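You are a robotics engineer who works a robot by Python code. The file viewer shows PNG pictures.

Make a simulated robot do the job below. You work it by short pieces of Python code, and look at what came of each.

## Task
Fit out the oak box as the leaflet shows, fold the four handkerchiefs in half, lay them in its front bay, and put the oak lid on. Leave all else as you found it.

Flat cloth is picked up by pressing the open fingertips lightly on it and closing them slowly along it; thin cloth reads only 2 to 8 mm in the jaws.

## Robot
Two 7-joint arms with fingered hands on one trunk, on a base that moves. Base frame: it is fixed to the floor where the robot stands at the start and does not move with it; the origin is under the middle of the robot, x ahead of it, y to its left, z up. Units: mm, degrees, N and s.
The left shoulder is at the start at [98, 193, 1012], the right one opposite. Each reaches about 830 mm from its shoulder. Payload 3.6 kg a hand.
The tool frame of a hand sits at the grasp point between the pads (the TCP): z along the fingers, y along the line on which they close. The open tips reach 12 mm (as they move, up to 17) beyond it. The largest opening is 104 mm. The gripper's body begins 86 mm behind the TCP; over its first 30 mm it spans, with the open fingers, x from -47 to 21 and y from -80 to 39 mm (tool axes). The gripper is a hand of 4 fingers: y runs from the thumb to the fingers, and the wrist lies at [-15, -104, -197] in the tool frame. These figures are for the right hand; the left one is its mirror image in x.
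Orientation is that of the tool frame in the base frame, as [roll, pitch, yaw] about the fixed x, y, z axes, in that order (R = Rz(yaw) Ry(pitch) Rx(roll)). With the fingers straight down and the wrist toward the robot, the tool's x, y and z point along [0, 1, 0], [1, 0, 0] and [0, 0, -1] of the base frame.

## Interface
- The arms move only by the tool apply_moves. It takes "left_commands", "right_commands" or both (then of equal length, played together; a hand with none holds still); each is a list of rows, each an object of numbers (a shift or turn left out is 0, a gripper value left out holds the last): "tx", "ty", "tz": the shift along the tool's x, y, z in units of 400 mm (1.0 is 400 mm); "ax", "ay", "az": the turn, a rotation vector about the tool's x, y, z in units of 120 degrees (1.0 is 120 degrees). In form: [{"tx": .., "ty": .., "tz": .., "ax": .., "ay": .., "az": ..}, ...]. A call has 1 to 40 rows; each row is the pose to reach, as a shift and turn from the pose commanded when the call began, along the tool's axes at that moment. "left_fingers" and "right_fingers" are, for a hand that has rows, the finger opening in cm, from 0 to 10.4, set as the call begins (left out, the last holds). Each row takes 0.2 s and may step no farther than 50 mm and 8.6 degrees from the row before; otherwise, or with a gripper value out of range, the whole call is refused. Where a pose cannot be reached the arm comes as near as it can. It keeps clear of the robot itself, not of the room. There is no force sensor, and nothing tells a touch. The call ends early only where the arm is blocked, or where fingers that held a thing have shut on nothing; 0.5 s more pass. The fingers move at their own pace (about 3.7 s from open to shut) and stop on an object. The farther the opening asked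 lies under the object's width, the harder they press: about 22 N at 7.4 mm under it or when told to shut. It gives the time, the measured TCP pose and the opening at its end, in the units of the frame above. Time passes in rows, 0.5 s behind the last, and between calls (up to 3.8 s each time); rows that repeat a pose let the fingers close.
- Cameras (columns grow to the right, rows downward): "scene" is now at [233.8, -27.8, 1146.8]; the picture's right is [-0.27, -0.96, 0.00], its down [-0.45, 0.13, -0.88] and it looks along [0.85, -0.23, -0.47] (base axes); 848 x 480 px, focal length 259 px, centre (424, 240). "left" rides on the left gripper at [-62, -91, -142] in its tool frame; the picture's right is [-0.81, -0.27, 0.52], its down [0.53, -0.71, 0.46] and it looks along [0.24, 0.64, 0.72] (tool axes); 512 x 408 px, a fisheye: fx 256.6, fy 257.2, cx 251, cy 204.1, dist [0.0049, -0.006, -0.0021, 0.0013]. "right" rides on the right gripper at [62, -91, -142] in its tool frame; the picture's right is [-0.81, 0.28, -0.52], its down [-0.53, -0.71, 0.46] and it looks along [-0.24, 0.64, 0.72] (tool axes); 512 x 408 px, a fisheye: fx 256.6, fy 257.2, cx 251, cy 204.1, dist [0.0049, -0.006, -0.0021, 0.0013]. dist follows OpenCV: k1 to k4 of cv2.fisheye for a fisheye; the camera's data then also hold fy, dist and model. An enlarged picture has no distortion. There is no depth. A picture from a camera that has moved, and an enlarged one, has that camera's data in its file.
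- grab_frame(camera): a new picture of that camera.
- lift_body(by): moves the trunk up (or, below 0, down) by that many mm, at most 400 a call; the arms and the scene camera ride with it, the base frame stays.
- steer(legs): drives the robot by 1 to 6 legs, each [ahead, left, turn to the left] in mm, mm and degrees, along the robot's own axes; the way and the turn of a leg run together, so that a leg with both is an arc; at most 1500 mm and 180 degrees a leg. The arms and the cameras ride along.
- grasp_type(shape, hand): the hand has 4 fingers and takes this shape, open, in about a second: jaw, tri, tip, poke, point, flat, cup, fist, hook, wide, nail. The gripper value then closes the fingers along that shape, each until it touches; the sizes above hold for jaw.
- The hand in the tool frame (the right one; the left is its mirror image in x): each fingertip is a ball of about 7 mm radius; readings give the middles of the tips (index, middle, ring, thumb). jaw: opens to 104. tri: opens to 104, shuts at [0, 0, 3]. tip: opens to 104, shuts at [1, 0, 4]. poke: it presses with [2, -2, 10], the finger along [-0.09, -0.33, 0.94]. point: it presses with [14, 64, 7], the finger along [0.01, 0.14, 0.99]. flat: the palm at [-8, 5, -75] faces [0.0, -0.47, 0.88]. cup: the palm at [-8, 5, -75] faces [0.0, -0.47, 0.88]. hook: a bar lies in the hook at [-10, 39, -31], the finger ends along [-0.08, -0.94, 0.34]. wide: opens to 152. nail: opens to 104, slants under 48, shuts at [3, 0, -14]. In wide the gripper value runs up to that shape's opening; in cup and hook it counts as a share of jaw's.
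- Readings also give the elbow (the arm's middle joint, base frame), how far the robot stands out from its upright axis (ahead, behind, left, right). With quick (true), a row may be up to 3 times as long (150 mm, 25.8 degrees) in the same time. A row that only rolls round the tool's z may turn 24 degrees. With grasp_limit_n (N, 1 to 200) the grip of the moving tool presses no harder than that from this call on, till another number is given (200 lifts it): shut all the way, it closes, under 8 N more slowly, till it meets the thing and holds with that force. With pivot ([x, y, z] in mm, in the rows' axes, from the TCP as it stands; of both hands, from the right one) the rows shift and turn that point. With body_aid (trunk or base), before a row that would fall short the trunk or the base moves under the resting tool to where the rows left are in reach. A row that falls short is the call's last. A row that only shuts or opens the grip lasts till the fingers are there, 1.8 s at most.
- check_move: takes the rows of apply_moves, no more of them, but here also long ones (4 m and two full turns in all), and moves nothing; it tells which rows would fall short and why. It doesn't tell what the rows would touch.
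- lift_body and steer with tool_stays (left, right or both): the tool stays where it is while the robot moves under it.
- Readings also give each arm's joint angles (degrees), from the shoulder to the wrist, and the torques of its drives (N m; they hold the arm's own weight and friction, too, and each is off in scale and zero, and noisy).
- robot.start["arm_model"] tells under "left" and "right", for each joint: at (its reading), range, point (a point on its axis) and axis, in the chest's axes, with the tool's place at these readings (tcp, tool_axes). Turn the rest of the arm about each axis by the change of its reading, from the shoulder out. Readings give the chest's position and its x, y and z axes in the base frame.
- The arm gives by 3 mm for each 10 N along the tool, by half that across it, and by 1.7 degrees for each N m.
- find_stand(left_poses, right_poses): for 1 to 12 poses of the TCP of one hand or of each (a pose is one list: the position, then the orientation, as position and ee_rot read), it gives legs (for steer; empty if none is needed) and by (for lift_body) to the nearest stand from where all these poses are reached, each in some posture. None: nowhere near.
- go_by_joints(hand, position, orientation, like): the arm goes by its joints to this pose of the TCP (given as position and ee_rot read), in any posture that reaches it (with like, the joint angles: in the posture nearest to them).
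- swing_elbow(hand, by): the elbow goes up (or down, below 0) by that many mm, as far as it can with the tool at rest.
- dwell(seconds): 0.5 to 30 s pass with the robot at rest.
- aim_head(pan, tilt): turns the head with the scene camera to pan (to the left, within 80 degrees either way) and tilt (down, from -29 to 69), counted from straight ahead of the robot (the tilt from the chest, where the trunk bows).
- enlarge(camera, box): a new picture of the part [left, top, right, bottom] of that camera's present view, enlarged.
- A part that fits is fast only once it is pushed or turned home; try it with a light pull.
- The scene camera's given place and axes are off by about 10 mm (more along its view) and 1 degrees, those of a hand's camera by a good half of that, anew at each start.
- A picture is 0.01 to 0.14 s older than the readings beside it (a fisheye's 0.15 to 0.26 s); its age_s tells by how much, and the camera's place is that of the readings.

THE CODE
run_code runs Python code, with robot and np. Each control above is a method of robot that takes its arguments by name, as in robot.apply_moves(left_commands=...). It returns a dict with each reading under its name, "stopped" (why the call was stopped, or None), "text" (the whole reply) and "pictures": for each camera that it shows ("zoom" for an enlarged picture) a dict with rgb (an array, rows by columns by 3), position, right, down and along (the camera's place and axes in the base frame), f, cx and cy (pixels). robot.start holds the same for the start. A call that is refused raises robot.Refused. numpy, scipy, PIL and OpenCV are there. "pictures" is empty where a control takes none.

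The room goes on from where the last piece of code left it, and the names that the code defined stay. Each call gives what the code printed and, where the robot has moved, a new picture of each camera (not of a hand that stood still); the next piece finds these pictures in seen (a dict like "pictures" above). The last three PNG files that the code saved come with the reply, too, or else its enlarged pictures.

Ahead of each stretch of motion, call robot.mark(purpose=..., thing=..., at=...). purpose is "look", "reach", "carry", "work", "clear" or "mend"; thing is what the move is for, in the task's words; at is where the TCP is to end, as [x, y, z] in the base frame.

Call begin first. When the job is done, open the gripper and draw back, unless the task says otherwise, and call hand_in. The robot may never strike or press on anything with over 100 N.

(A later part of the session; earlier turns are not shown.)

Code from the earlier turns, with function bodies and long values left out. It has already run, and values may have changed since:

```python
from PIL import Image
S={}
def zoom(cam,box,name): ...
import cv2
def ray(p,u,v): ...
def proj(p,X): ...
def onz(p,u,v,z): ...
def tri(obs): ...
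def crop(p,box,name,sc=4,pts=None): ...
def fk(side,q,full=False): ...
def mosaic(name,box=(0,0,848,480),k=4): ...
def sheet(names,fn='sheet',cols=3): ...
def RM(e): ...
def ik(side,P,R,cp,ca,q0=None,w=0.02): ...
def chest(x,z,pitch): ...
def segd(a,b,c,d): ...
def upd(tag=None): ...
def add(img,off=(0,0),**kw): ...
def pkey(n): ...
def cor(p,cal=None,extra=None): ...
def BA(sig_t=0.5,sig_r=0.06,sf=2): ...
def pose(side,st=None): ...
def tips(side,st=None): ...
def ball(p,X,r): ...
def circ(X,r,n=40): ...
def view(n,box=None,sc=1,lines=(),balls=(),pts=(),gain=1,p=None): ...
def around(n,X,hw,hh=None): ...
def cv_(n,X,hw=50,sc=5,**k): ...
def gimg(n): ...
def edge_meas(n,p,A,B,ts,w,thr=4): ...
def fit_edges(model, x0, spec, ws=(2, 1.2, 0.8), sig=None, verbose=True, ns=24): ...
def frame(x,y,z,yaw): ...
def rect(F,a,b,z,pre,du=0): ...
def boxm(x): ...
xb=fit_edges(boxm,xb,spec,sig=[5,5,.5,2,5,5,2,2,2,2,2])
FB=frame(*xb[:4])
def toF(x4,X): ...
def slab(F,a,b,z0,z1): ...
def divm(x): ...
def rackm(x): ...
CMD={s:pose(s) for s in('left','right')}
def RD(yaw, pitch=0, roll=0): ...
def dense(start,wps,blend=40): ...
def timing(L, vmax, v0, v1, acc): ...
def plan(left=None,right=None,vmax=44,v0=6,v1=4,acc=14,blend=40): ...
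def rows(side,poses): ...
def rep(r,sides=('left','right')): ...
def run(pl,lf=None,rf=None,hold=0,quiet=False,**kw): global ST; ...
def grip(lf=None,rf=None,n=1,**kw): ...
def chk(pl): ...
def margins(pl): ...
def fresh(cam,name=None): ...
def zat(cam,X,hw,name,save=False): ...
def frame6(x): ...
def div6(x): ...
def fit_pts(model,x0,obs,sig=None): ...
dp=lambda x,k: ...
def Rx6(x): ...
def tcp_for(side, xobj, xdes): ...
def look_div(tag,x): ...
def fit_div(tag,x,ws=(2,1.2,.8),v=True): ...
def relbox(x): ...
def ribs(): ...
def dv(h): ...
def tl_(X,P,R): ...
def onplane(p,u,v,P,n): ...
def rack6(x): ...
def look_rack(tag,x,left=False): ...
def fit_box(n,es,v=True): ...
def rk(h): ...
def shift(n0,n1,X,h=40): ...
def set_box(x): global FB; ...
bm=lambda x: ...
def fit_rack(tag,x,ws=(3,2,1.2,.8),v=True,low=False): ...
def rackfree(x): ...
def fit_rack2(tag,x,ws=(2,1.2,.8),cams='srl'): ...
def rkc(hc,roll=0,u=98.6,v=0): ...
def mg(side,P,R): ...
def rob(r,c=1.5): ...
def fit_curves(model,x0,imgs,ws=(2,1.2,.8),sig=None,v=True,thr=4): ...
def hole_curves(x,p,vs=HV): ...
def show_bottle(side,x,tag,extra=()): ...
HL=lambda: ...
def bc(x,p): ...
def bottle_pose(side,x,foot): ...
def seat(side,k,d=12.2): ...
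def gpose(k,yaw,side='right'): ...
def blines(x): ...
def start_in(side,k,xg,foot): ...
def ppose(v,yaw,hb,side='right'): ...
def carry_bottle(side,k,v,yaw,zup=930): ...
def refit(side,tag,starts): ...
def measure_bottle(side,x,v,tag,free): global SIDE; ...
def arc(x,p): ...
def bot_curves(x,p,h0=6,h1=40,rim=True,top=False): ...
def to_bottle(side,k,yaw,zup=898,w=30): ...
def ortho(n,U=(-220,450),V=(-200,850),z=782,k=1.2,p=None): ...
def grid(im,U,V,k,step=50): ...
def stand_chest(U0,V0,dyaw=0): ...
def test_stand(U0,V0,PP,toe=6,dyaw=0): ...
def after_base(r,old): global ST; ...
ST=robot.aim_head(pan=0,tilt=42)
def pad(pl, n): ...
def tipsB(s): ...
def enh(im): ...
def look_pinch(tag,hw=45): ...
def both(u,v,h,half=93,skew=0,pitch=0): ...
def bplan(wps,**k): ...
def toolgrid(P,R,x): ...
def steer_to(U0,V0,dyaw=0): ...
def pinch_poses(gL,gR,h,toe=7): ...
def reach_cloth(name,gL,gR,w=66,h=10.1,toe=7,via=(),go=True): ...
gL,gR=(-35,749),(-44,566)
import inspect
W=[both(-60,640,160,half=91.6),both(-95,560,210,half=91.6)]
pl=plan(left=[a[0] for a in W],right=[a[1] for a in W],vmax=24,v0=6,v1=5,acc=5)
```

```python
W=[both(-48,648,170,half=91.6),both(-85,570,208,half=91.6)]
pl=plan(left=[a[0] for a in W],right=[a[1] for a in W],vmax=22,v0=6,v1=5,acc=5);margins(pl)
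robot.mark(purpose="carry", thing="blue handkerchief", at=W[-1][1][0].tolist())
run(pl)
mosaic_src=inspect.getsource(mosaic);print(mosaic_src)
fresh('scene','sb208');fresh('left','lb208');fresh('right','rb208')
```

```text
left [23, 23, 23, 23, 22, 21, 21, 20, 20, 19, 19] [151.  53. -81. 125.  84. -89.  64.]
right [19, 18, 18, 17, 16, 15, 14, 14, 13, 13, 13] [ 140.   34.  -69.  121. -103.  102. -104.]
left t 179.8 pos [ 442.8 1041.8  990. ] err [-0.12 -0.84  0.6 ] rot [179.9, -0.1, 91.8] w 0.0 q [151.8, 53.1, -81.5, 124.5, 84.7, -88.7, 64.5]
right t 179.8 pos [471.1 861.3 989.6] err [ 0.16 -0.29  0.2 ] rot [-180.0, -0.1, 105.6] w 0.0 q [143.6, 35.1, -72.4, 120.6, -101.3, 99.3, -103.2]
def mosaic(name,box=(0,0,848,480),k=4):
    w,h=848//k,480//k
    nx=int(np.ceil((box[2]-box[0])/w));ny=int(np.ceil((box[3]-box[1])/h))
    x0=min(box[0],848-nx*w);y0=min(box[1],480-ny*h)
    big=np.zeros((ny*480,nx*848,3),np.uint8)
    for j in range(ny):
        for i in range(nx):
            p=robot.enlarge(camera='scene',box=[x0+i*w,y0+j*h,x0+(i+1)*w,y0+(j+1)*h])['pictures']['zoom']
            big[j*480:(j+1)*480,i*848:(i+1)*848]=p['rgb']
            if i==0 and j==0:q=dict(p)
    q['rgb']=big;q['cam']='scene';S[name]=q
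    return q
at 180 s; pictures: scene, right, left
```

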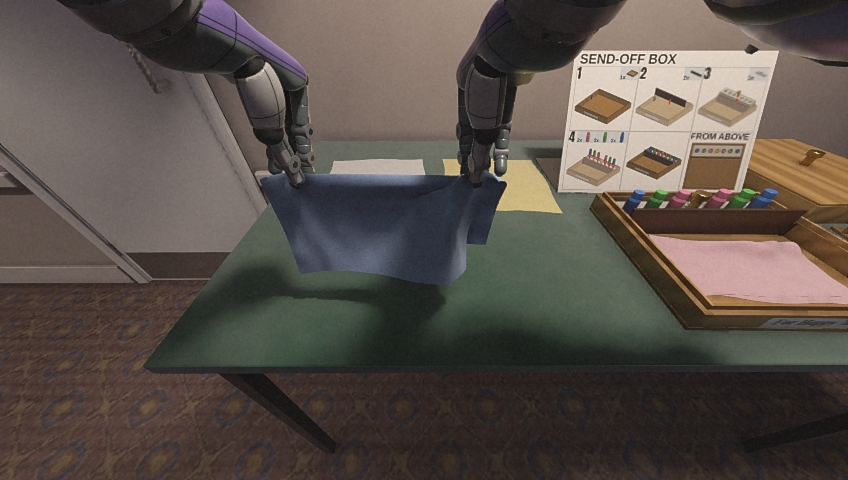

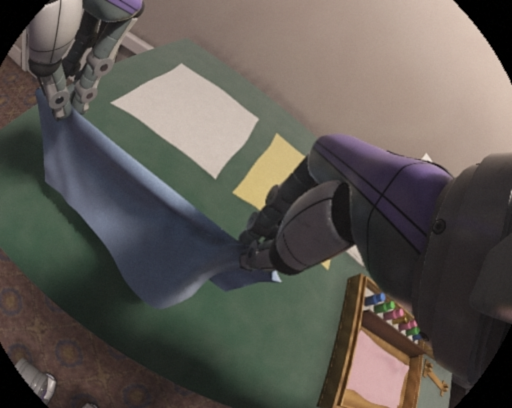

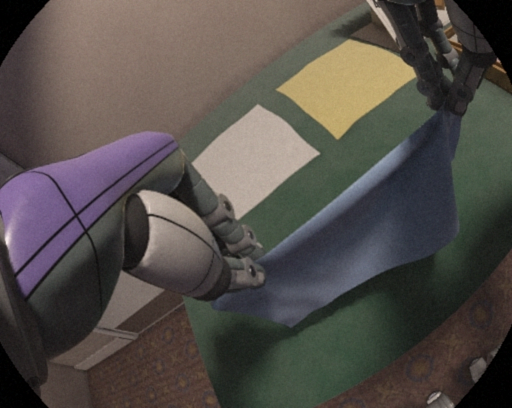

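```python
X=FB(-85,570,125)
zat('scene',X,190,'sbh');zat('left',X,170,'lbh');zat('right',X,170,'rbh')
sheet([view('sbh',gain=1.4)],cols=1,fn='a')
sheet([view('lbh',gain=1.5),view('rbh',gain=1.5)],cols=2,fn='b')
print([S[n]['rgb'].shape for n in('sbh','lbh','rbh')])
```

```text
[(480, 848, 3), (512, 512, 3), (512, 512, 3)]
at 180 s; pictures: a.png, b.png
```

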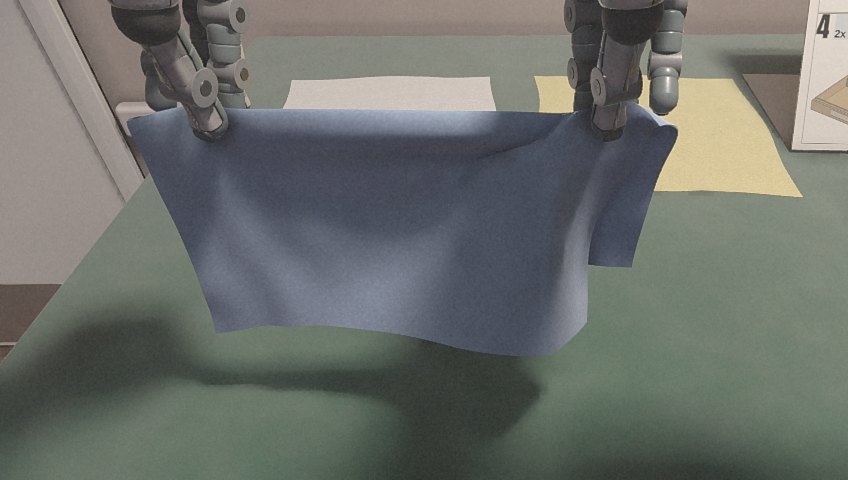

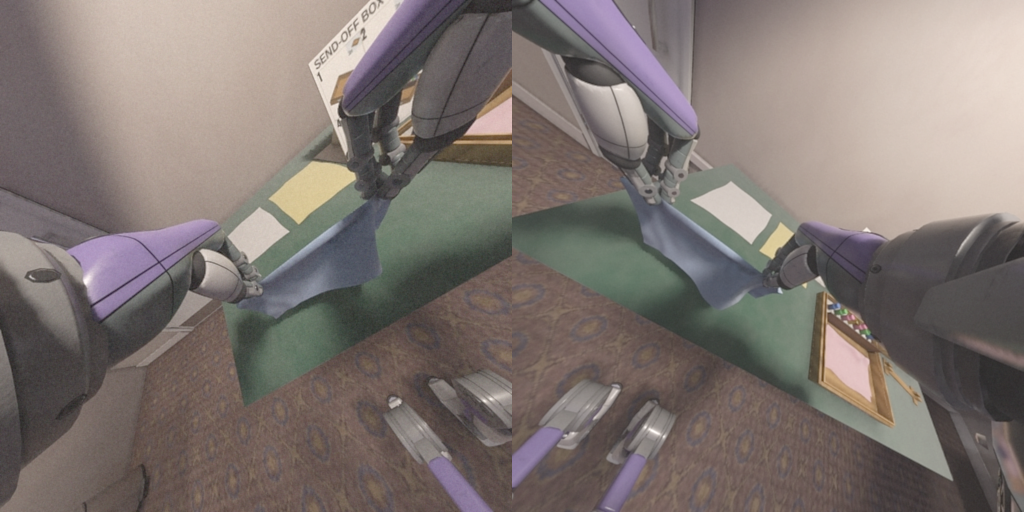

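```python
sheet([view('lb208',box=(190,100,490,360),sc=3,gain=1.6),view('rb208',box=(20,80,320,340),sc=3,gain=1.6)],cols=2,fn='b')
```

```text
at 180 s; pictures: b.png
```

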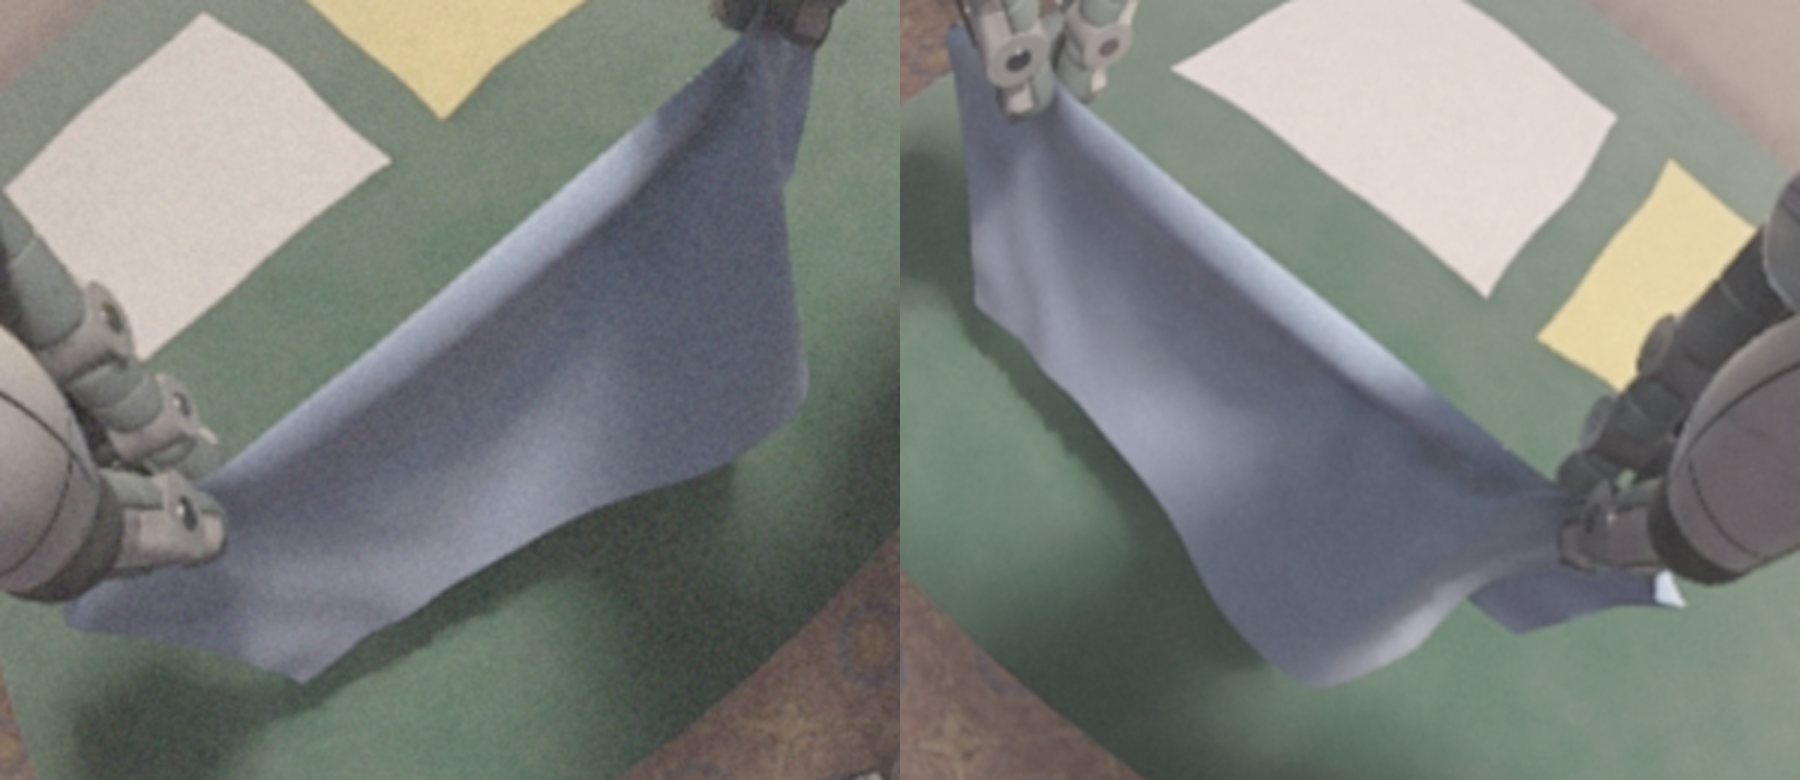

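```python
def T3(obs):
    X,e=tri([(cor(n),u,v) for n,u,v in obs]);return np.round(toF(xb,X),1),e
L=lambda x,y:('lb208',190+x/3,100+y/3);Rr=lambda x,y:('rb208',20+(x-900)/3,80+y/3)
print('near-left corner',T3([('sbh',217,332),L(303,683),Rr(976,300)]))
print('far-right corner',T3([('sbh',631,267),Rr(1519,633)]))
print('bulge',T3([('sbh',535,356),L(790,415),Rr(1310,685)]))
print('fold right',T3([('sbh',678,130),Rr(1684,605)]))
print('fold left',T3([('sbh',130,120),L(68,618),Rr(950,35)]))
```

```text
near-left corner (array([-97.2, 704.5,  59.3]), [0.5, 0.7, 0.9])
far-right corner (array([-75.9, 447.4,  96.2]), [0.0, 0.0])
bulge (array([-132.5,  505.6,   79.4]), [2.1, 3.1, 4.4])
fold right (array([-86.9, 442.2, 195.9]), [0.1, 0.1])
fold left (array([-96.8, 696.5, 205.7]), [0.5, 1.1, 1.5])
at 180 s; pictures: none, as the robot has not moved
```

```python
def toolview(n,side,x,Y=(-110,70),Z=(-130,20),k=5,gain=1.4):
    P,R=pose(side);p=cor(n)
    ys=np.arange(Y[0],Y[1],1/k);zs=np.arange(Z[0],Z[1],1/k)
    yy,zz=np.meshgrid(ys,zs);X=P+np.stack([np.full_like(yy,x),yy,zz],-1).reshape(-1,3)@R.T
    uv=proj(p,X).reshape(len(zs),len(ys),2).astype(np.float32)
    im=cv2.remap(p['rgb'],uv[...,0]-.5,uv[...,1]-.5,cv2.INTER_CUBIC);im=(255*(im/255.)**(1/gain)).astype(np.uint8).copy()
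    for y in range(-200,200,10):
        if Y[0]<=y<Y[1]:
            c=int((y-Y[0])*k);im[:,c]=(0.6*im[:,c]+0.4*np.array([0,255,255])).astype(np.uint8)
            if y%20==0:cv2.putText(im,str(y),(c+2,12),0,0.4,(255,255,0),1)
    for z in range(-300,200,10):
        if Z[0]<=z<Z[1]:
            c=int((z-Z[0])*k);im[c]=(0.6*im[c]+0.4*np.array([0,255,255])).astype(np.uint8)
            if z%20==0:cv2.putText(im,str(z),(2,c-2),0,0.4,(255,255,0),1)
    return im
P,R=pose('left');zat('right',P+R@[0,-10,-50],90,'prof')
P,R=pose('right');zat('left',P+R@[0,-10,-50],90,'prof2')
sheet([toolview('prof','left',-6),toolview('prof2','right',6)],cols=2,fn='a')
```

```text
at 180 s; pictures: a.png
```

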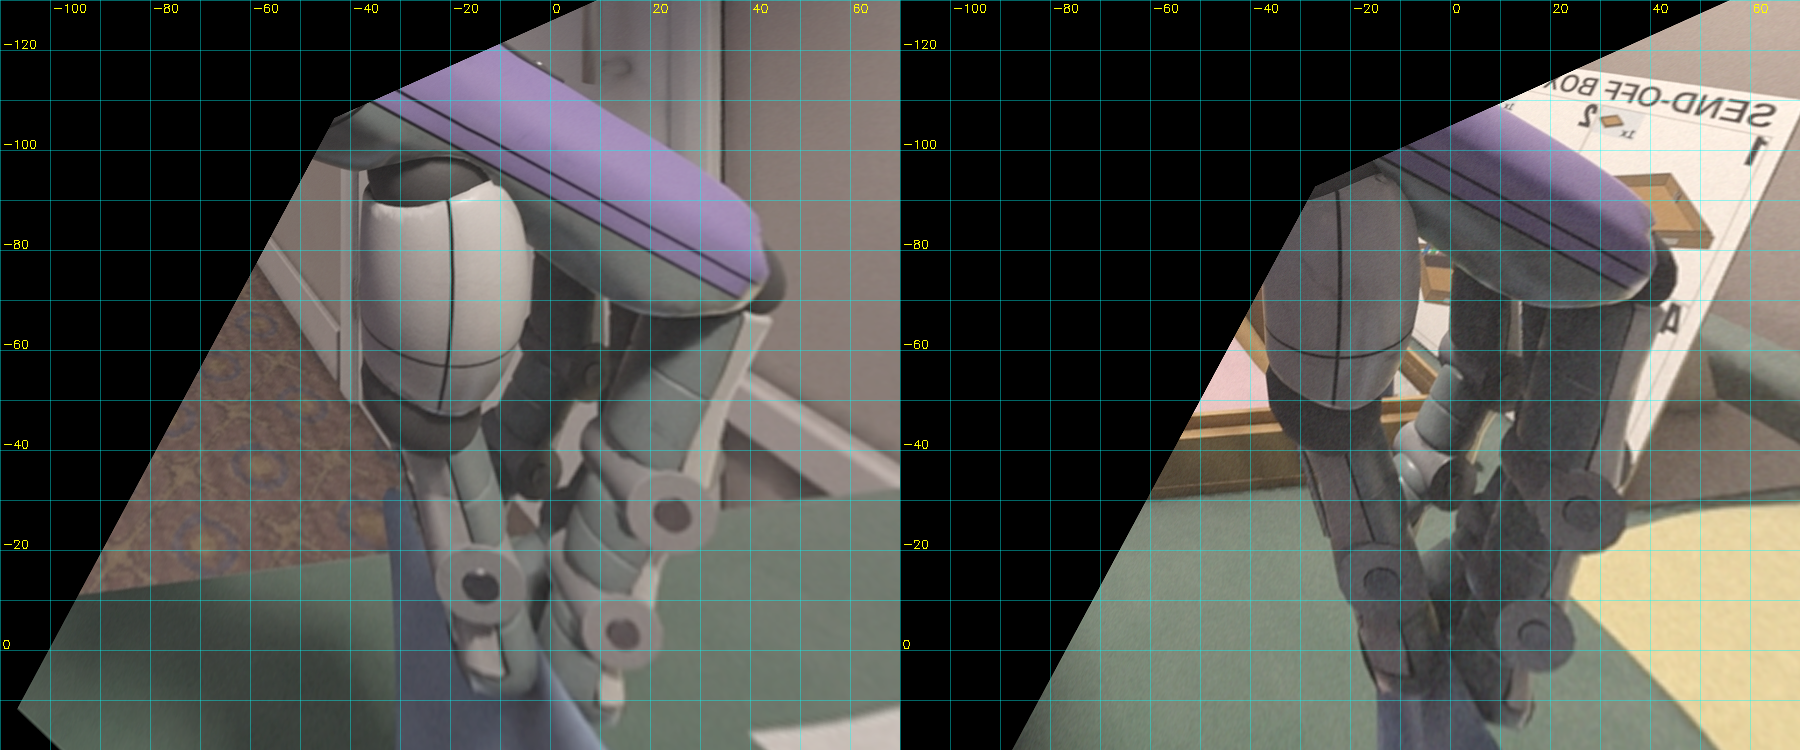

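```python
robot.mark(purpose="carry", thing="blue handkerchief", at=FB(-92,60,208).tolist())
steer_to(-575,105)
print({k:(np.round(toF(xb,v[0]),1)) for k,v in CMD.items()}, ST['robot x, y, heading'], toF(xb,np.array(list(ST['robot x, y, heading'][:2])+[781.4])))
```

```text
t 184.8 base [44.0, 413.0, 8.5] [-575.52  100.38 -781.4 ] None {'left': array([-95.49, 231.71, 208.5 ]), 'right': array([-98.94,  48.58, 207.9 ])}
{'left': array([-95.5, 231.7, 208.5]), 'right': array([-98.9,  48.6, 207.9])} [44.0, 413.0, 8.5] [-575.52  100.38    0.  ]
at 185 s; pictures: scene, right, left
```

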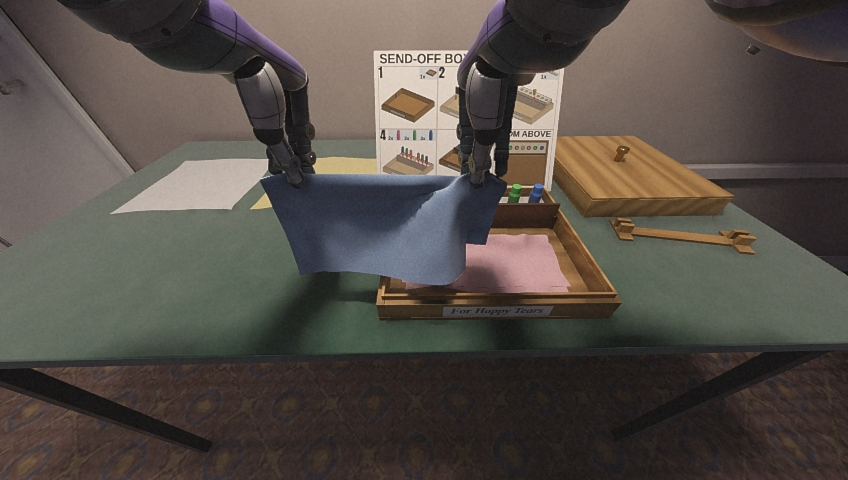

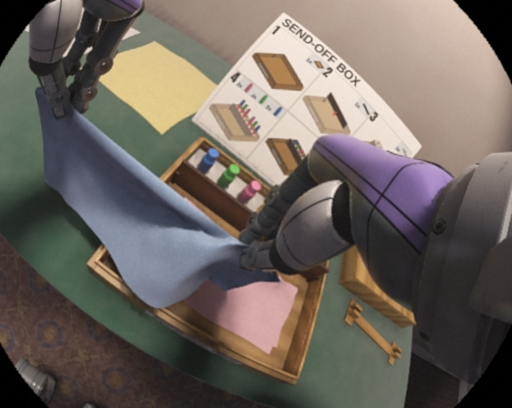

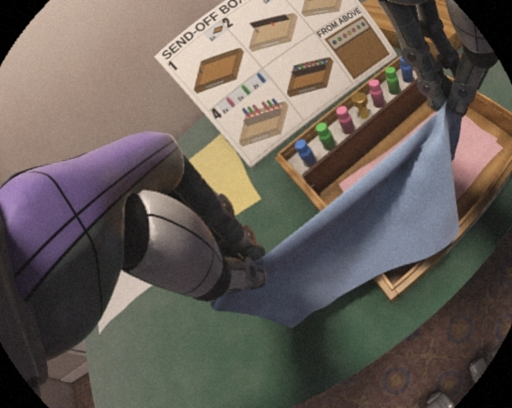

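```python
zat('scene',FB(-50,-40,30),140,'sbx')
LN=[FB(np.array([[-139,159,48.5],[-139,-159,48.5],[139,-159,48.5],[139,159,48.5],[-139,159,48.5]])),FB(np.array([[-146,166,0],[-146,-166,0],[-146,-166,38.4],[-146,166,38.4],[-146,166,0]])),FB(np.array([[51.6,-155,64.7],[51.6,155,64.7]]))]
Image.fromarray(view('sbx',sc=2,lines=LN,gain=1.3)).save('a.png')
```

```text
at 186 s; pictures: a.png
```

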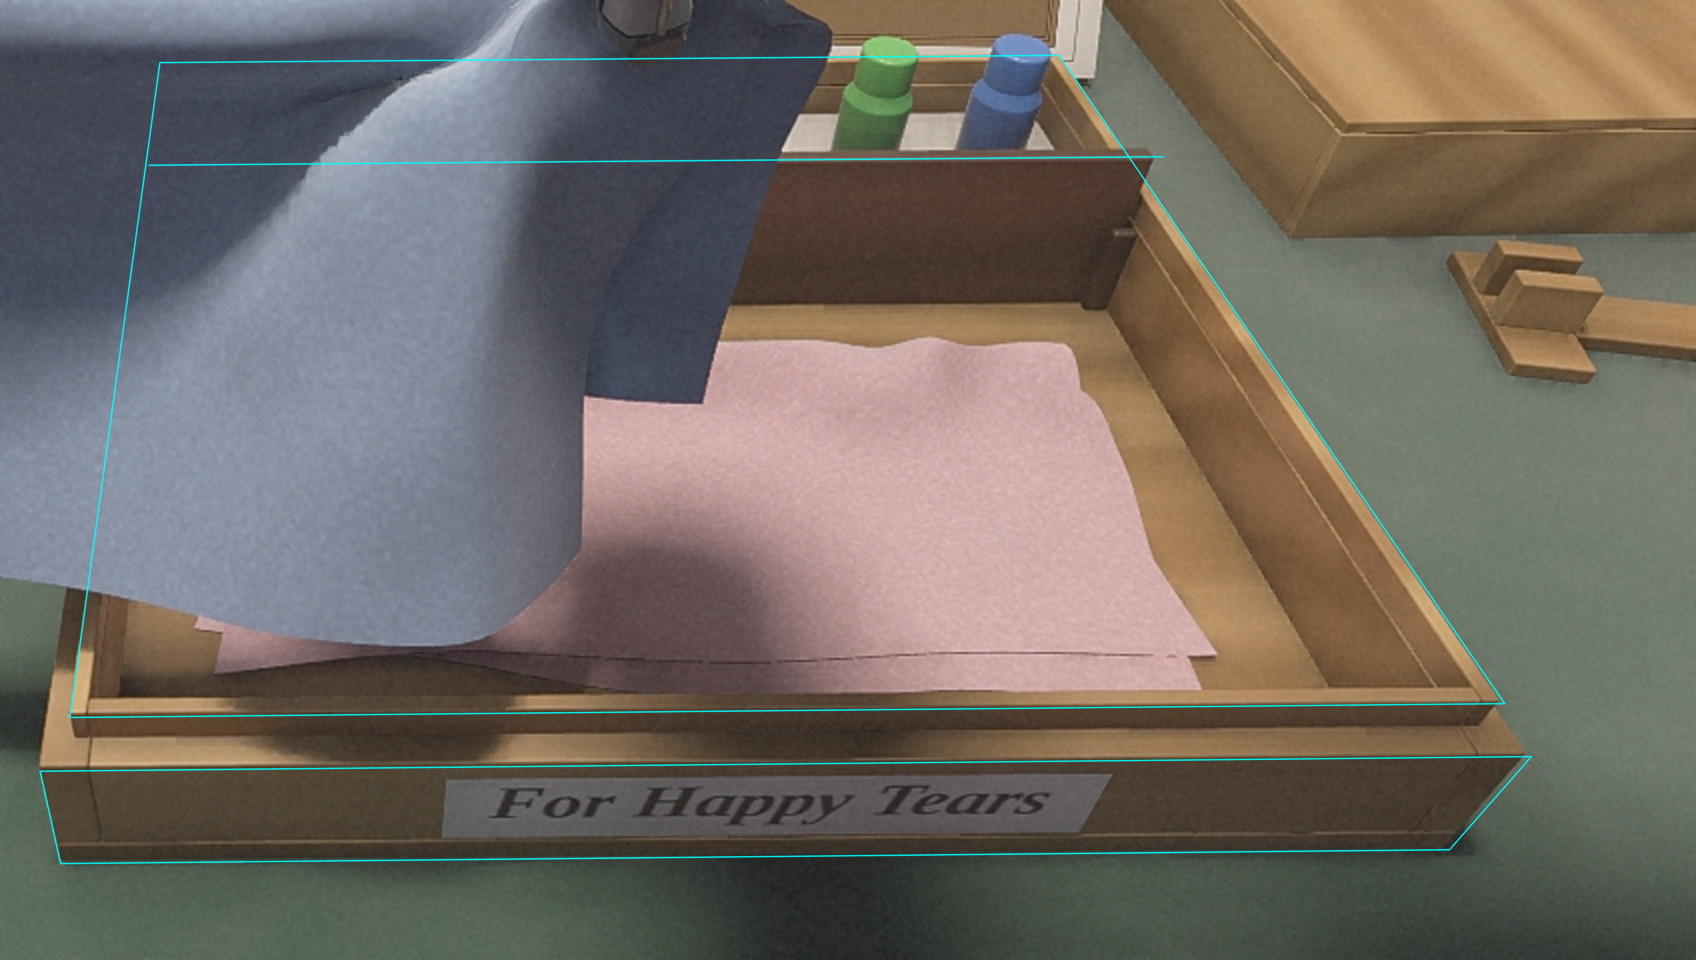

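```python
H=91.6
pl=bplan([(-84,-1,206,H),(-84,-1,172,H),(-104,-1,160,H)],vmax=30,v1=4,acc=6,blend=25);margins(pl)
robot.mark(purpose="carry", thing="blue handkerchief", at=both(-104,-1,160,H)[1][0].tolist())
run(pl)
zat('scene',FB(-80,0,80),150,'sb160',True)
```

```text
left [18, 18, 18, 18, 18, 18, 18, 20, 21, 21, 21] [149.  27. -87. 121.  76. -89.  88.]
right [16, 17, 18, 19, 20, 21, 21, 19, 17, 14, 13] [ 135.   65.  -70.  131. -102.   88. -122.]
left t 188.5 pos [512.1 474.5 940.9] err [ 0.63 -0.95 -0.5 ] rot [-179.9, -0.1, 91.8] w 0.0 q [148.6, 27.0, -86.5, 121.0, 76.2, -90.0, 87.7]
right t 188.5 pos [539.4 294.1 941.2] err [-0.09 -0.3  -0.2 ] rot [179.9, -0.2, 105.5] w 0.0 q [133.2, 64.8, -68.6, 131.2, -102.2, 89.1, -121.9]
at 190 s; pictures: scene, right, left, sb160.png
```

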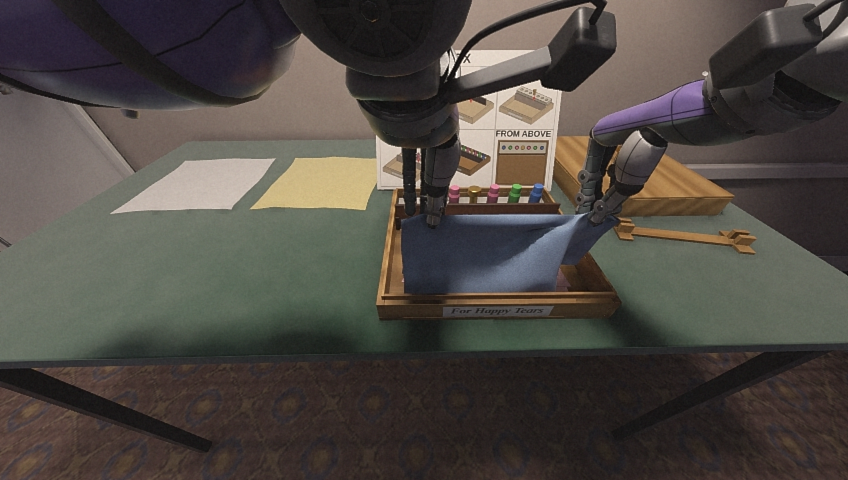

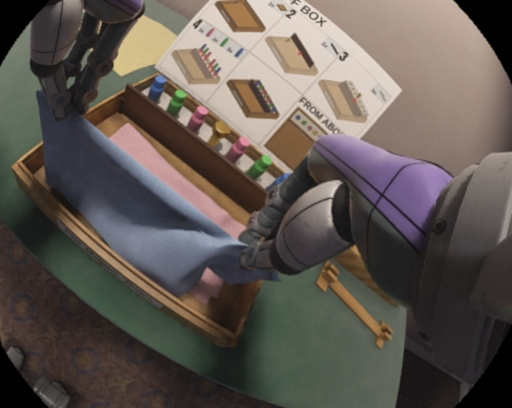

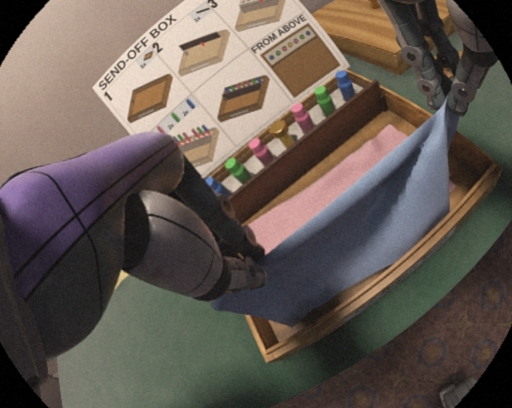

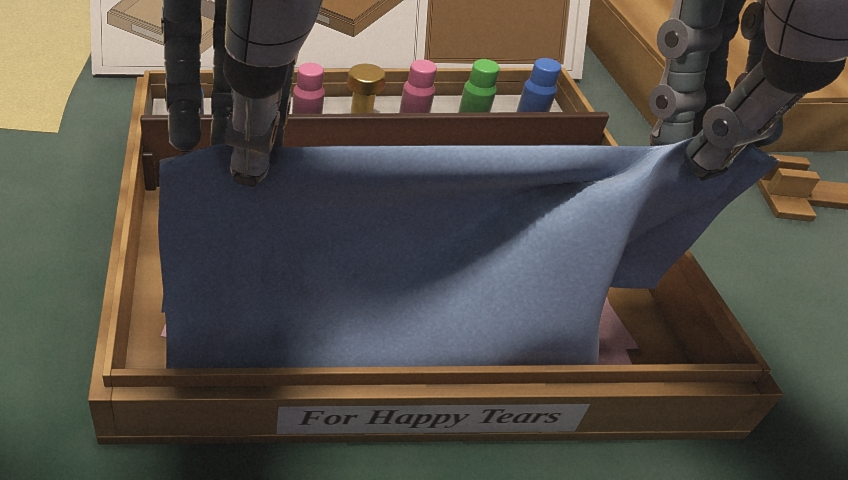

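```python
zat('right',FB(-110,-90,60),70,'rq');zat('left',FB(-110,-90,60),60,'lq');zat('scene',FB(-110,-100,80),70,'sq')
sheet([view('rq',gain=1.5,sc=1.6),view('lq',gain=1.5,sc=1.6)],cols=2,fn='a');Image.fromarray(view('sq',gain=1.5)).save('b.png')
```

```text
at 190 s; pictures: a.png, b.png
```

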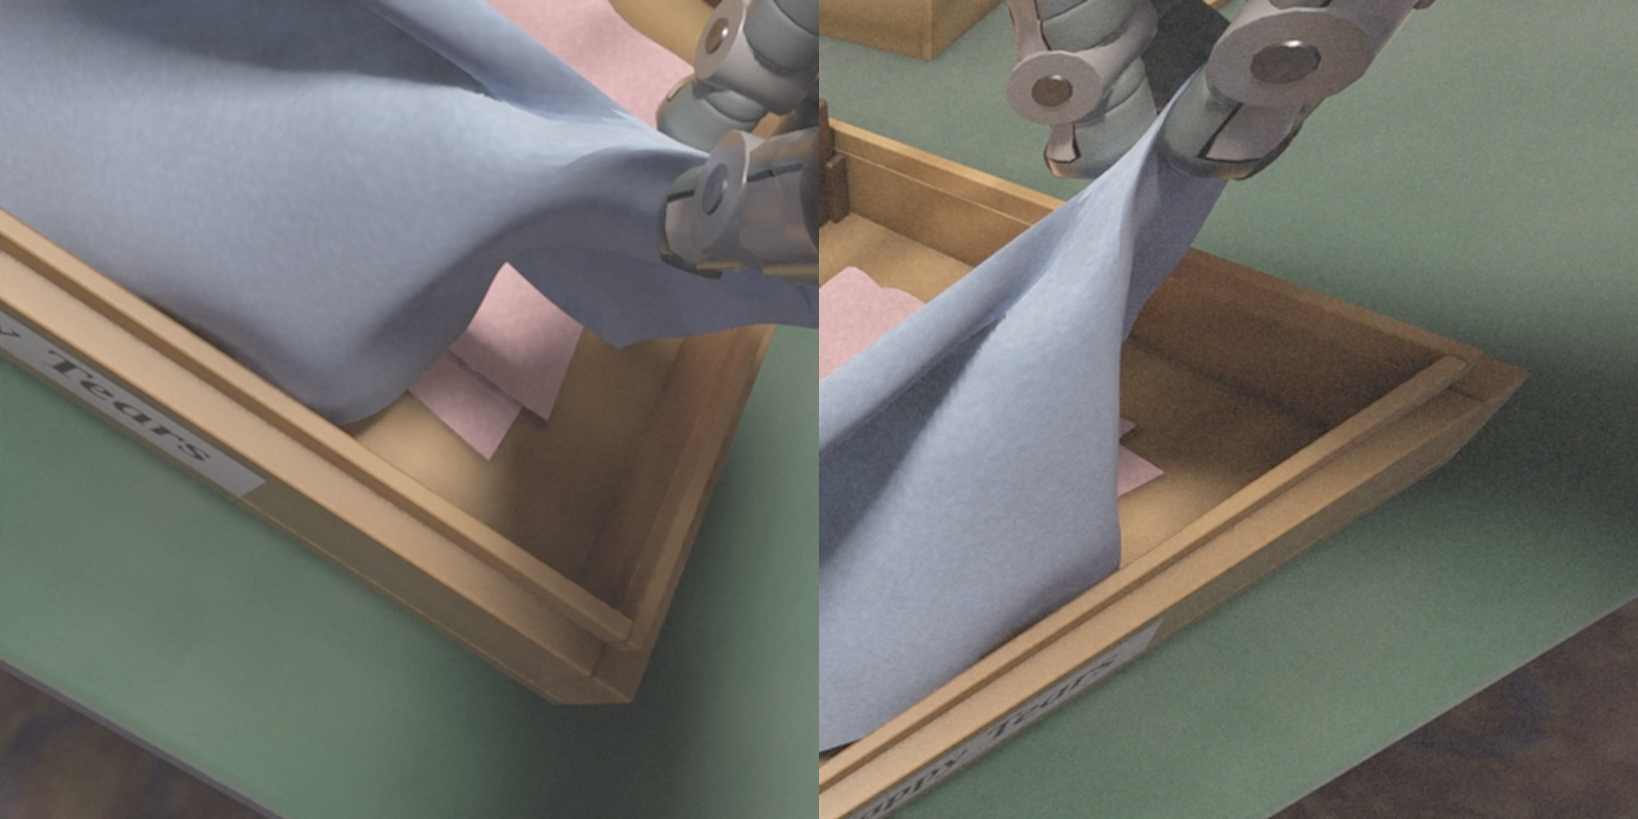

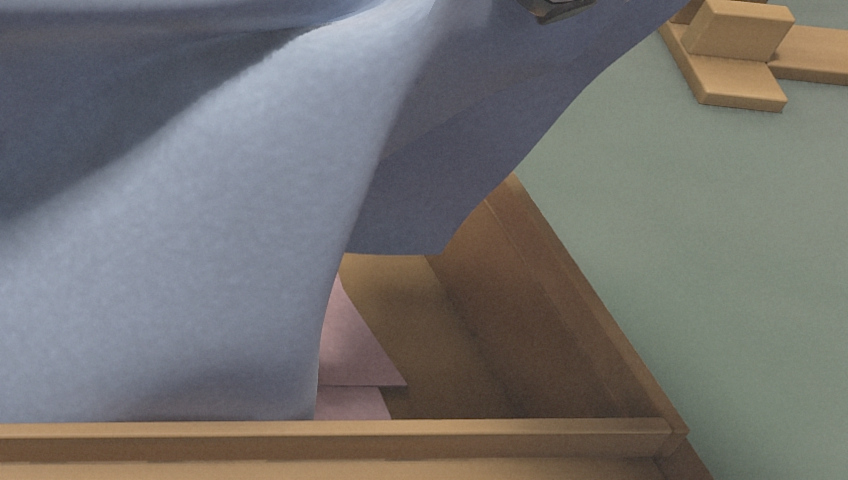

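```python
def enh(im,lo,hi):
    g=cv2.GaussianBlur(im.astype(np.float32),(0,0),1.2);return np.clip((g-lo)/(hi-lo)*255,0,255).astype(np.uint8)
zat('right',FB(-104,-105,105),42,'rq2');zat('scene',FB(-104,-105,105),70,'sq2')
sheet([enh(view('rq2',sc=1.6),25,110),enh(view('sq2',sc=1.3),15,70)],cols=2,fn='a')
im=Image.open('a.png');print(im.size);im.resize((im.size[0]*9//10,im.size[1]*9//10)).save('a.png')
```

```text
(2204, 819)
at 190 s; pictures: a.png
```

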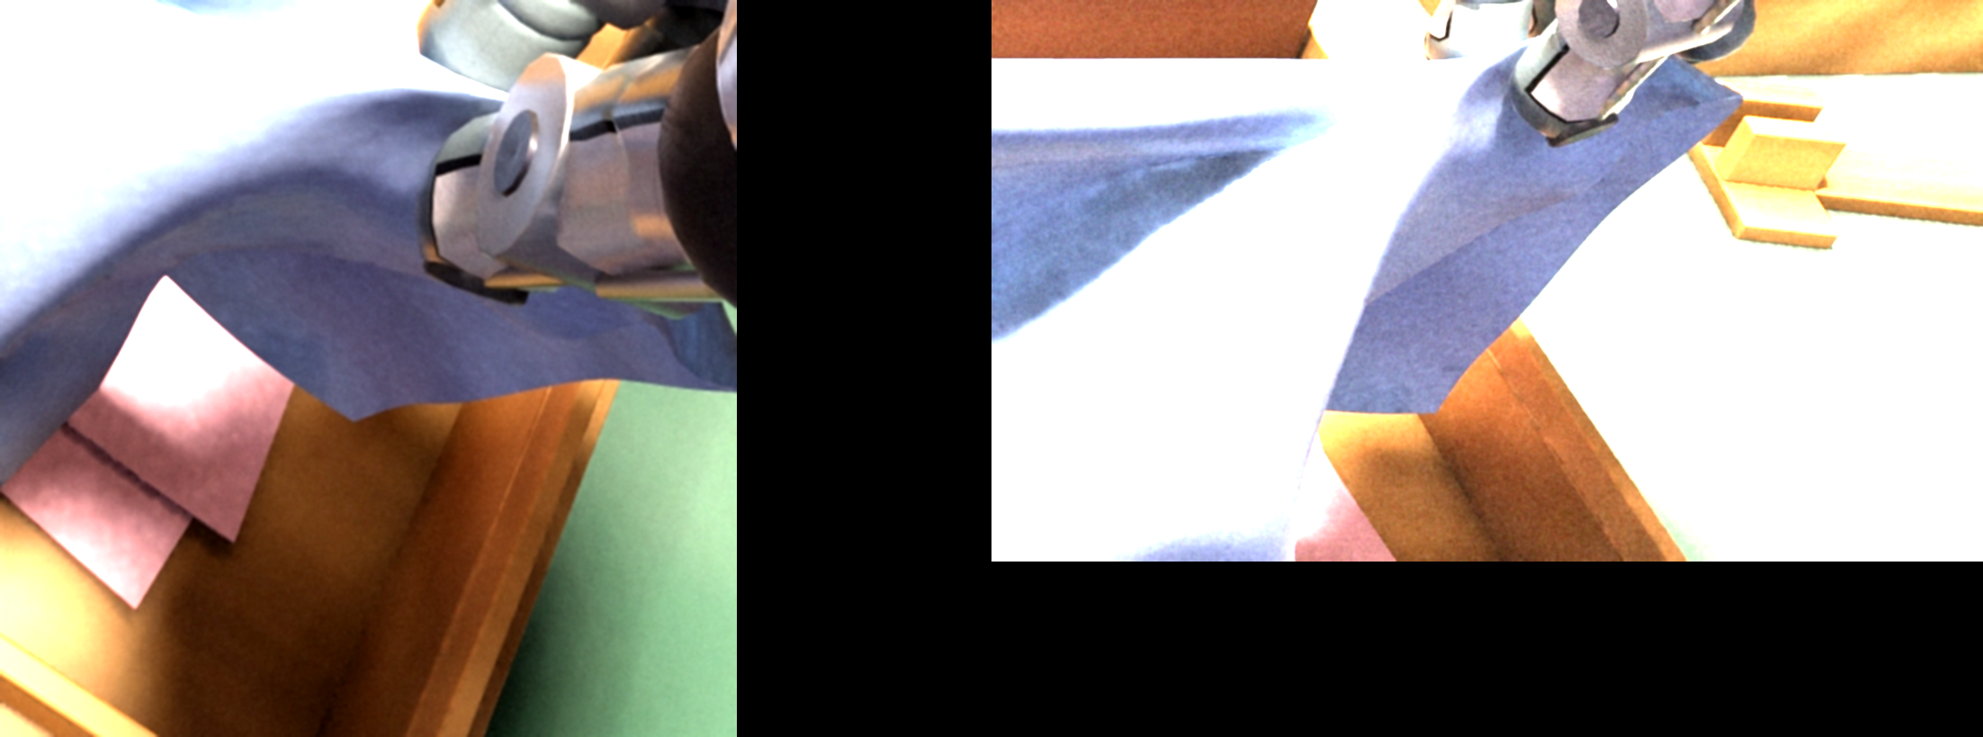

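```python
p=cor('rq2')
for name,(u,v) in dict(corner=(100,388),mid=(165,275),up=(250,248),hem=(0,485)).items():
    o,d=ray(p,u/.9/1.6,v/.9/1.6);print(name)
    for h in(120,100,80,60,40,25,12):
        X=o+d*((xb[2]+h-o[2])/d[2]);x=toF(xb,X);print('  ',x.round(),round(np.linalg.norm(x-[-106,-129,148])), (proj(cor('sq2'),X)*1.3*.9+[992,0]).round())
```

```text
corner
   [-132.  -77.  120.] 64 [1434.  331.]
   [-123.  -81.  100.] 70 [1392.  378.]
   [-115.  -85.   80.] 81 [1355.  420.]
   [-107.  -89.   60.] 97 [1322.  457.]
   [-99. -93.  40.] 114 [1293.  491.]
   [-93. -96.  25.] 128 [1273.  514.]
   [-87. -99.  12.] 140 [1256.  532.]
mid
   [-118.  -77.  120.] 60 [1400.  278.]
   [-109.  -81.  100.] 68 [1358.  321.]
   [-99. -85.  80.] 81 [1321.  359.]
   [-90. -89.  60.] 98 [1288.  394.]
   [-80. -93.  40.] 117 [1259.  424.]
   [-73. -96.  25.] 131 [1239.  445.]
   [-67. -99.  12.] 145 [1223.  462.]
up
   [-111.  -83.  120.] 54 [1416.  247.]
   [-100.  -88.  100.] 63 [1376.  289.]
   [-90. -93.  80.] 79 [1340.  325.]
   [-80. -98.  60.] 97 [1309.  358.]
   [ -69. -102.   40.] 117 [1280.  387.]
   [ -61. -106.   25.] 133 [1261.  407.]
   [ -55. -109.   12.] 147 [1246.  423.]
hem
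   [-144.  -74.  120.] 73 [1447.  386.]
   [-137.  -78.  100.] 77 [1405.  437.]
   [-130.  -81.   80.] 87 [1367.  482.]
   [-124.  -85.   60.] 100 [1333.  523.]
   [-117.  -88.   40.] 116 [1303.  559.]
   [-112.  -91.   25.] 129 [1282.  584.]
   [-107.  -94.   12.] 141 [1265.  605.]
at 190 s; pictures: none, as the robot has not moved
```

```python
pl=bplan([(-102,-6,140,H,0,2),(-80,-5,116,H,0,6),(-45,-3,86,H,0,12),(-10,-1,57,H,0,18),(23,-1,32,H,0,22)],vmax=16,v0=4,v1=3,acc=5,blend=15);margins(pl)
robot.mark(purpose="carry", thing="blue handkerchief", at=both(23,-1,32,H)[1][0].tolist())
run(pl)
zat('scene',FB(-40,0,30),130,'sb32',True)
```

```text
left [22, 21, 20, 20, 20, 20, 21, 22, 22, 24, 25, 27, 28, 29, 30] [ 132.   27. -106.  114.   27.  -75.   98.]
right [12, 11, 10, 10, 10, 11, 11, 12, 13, 15, 16, 16, 14, 12, 11] [ 109.   63.  -80.  122. -153.   57. -112.]
left t 192.9 pos [638.  494.3 813. ] err [ 1.02 -0.57 -0.4 ] rot [158.2, 0.2, 91.8] w 0.0 q [131.6, 26.4, -105.6, 113.8, 27.1, -74.6, 97.6]
right t 192.9 pos [665.4 313.5 813.7] err [ 0.4  -0.33  0.3 ] rot [158.2, -0.2, 106.0] w 0.0 q [110.1, 62.9, -80.8, 122.0, -152.4, 56.7, -111.6]
at 193 s; pictures: scene, right, left, sb32.png
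```

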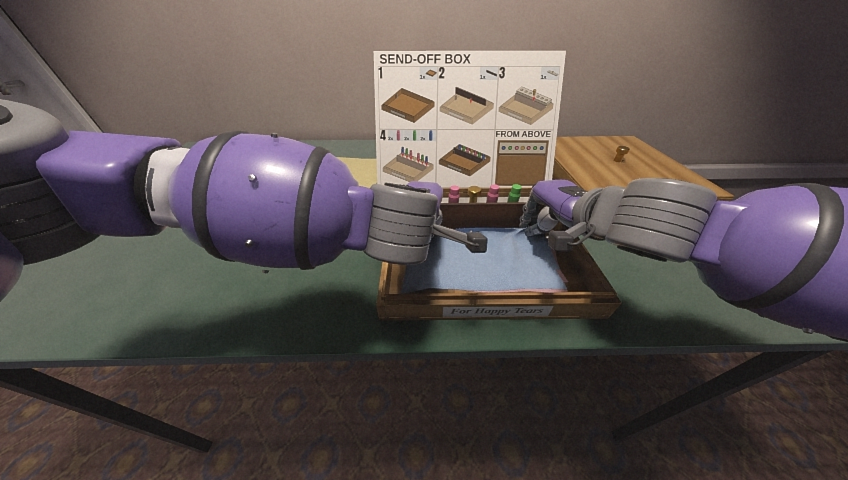

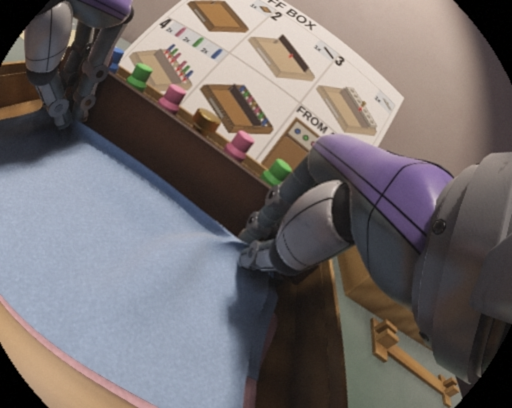

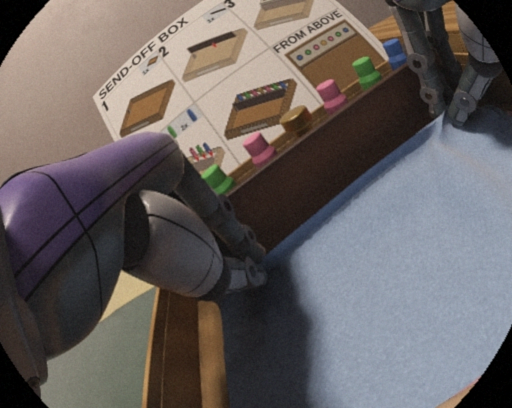

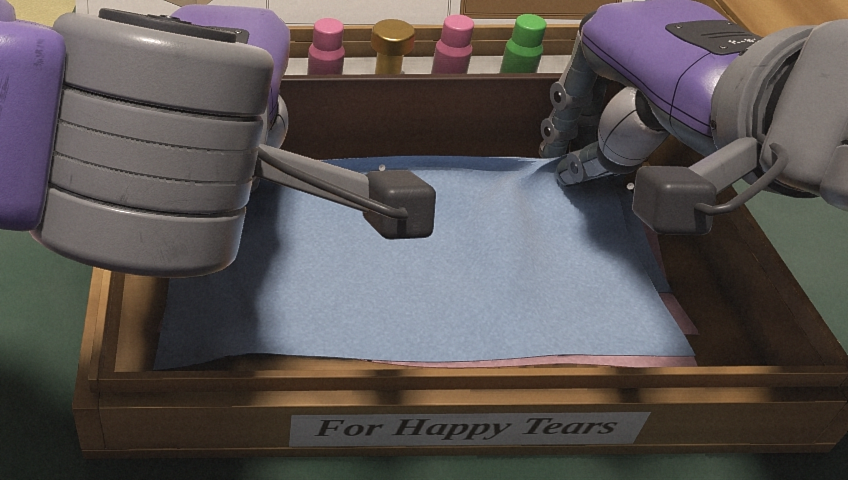

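```python
robot.mark(purpose="clear", thing="blue handkerchief", at=both(0,-1,125,H)[1][0].tolist())
W=[both(22,-1,32.5,H,0,22),both(20,-1,33.5,H,0,22),both(18,-1,35,H,0,22),both(17,-1,37,H,0,22)]
run({'left':[w[0] for w in W],'right':[w[1] for w in W]},lf=22,rf=22)
zat('scene',FB(-40,0,30),130,'sb33',True)
```

```text
left t 194.1 pos [631.3 493.5 817.9] err [ 0.25 -0.45 -0.5 ] rot [158.1, 0.2, 91.8] w 23.5 q [132.0, 26.7, -105.1, 115.4, 27.5, -76.0, 97.7]
right t 194.1 pos [659.  312.  818.1] err [-0.07 -0.91 -0.3 ] rot [158.2, -0.2, 106.0] w 22.4 q [110.2, 63.8, -80.4, 123.6, -152.1, 57.5, -111.5]
at 194 s; pictures: scene, right, left, sb33.png
```

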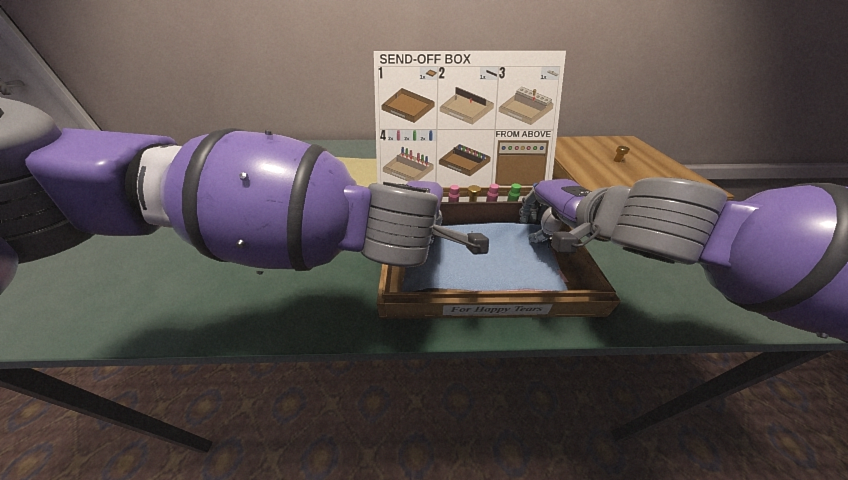

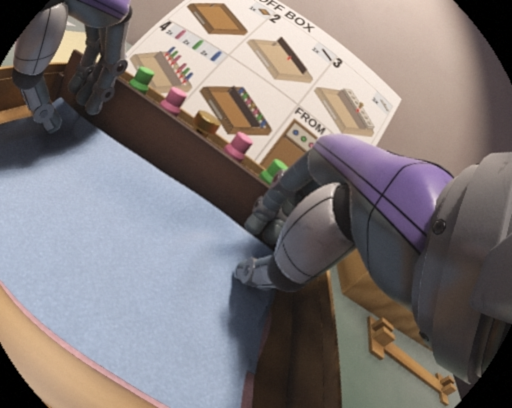

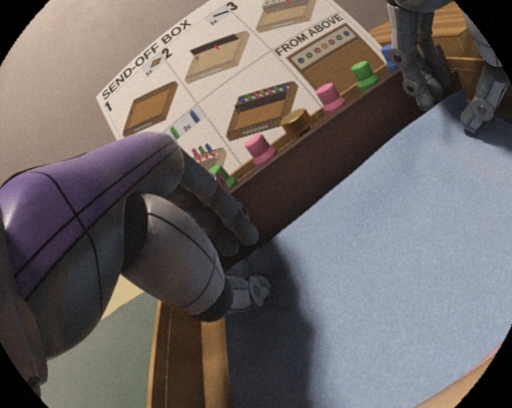

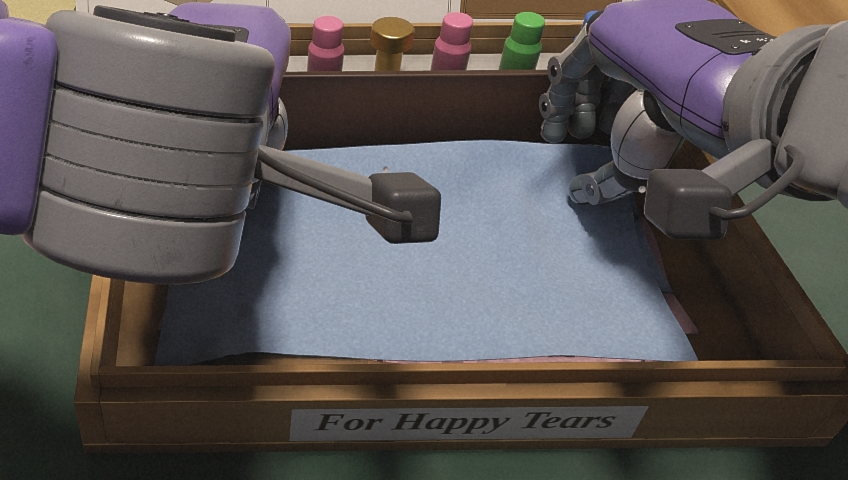

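```python
P,R=pose('left');zat('right',P+R@[0,10,-30],70,'prof')
P,R=pose('right');zat('left',P+R@[0,10,-30],70,'prof2')
sheet([toolview('prof','left',-6,Y=(-70,80),Z=(-100,30),k=6),toolview('prof2','right',6,Y=(-70,80),Z=(-100,30),k=6)],cols=2,fn='a')
print(ST['left_fingertips'],ST['right_fingertips'])
pl=bplan([(8,-1,60,H,0,20),(0,-1,128,H,0,6)],vmax=30,v0=6,v1=5,acc=8,blend=20);margins(pl)
run(pl)
zat('scene',FB(-40,0,30),130,'sb34',True)
```

```text
[[-5.4, 19.1, 4.6], [10.9, 18.8, 3.5], [26.8, 19.3, -0.2], [0.0, -18.9, 3.9]] [[6.2, 18.5, 4.5], [-11.3, 20.0, 3.8], [-27.0, 19.2, -0.2], [0.5, -19.1, 2.7]]
left [28, 27, 29, 30, 28, 27, 27] [143.  26. -94. 107.  63. -78.  79.]
right [14, 19, 20, 23, 25, 27, 28] [ 127.   58.  -75.  116. -116.   76. -129.]
left t 196.0 pos [615.1 491.  909.6] err [ 0.85 -0.35  0.2 ] rot [173.8, 0.2, 91.8] w 22.4 q [144.2, 26.0, -95.0, 107.3, 63.0, -77.3, 79.6]
right t 196.0 pos [641.9 309.4 909.9] err [-0.37 -0.91  0.5 ] rot [174.2, 0.0, 105.9] w 21.8 q [128.3, 58.3, -75.5, 115.8, -115.7, 75.9, -128.9]
at 196 s; pictures: scene, right, left, a.png, sb34.png
```

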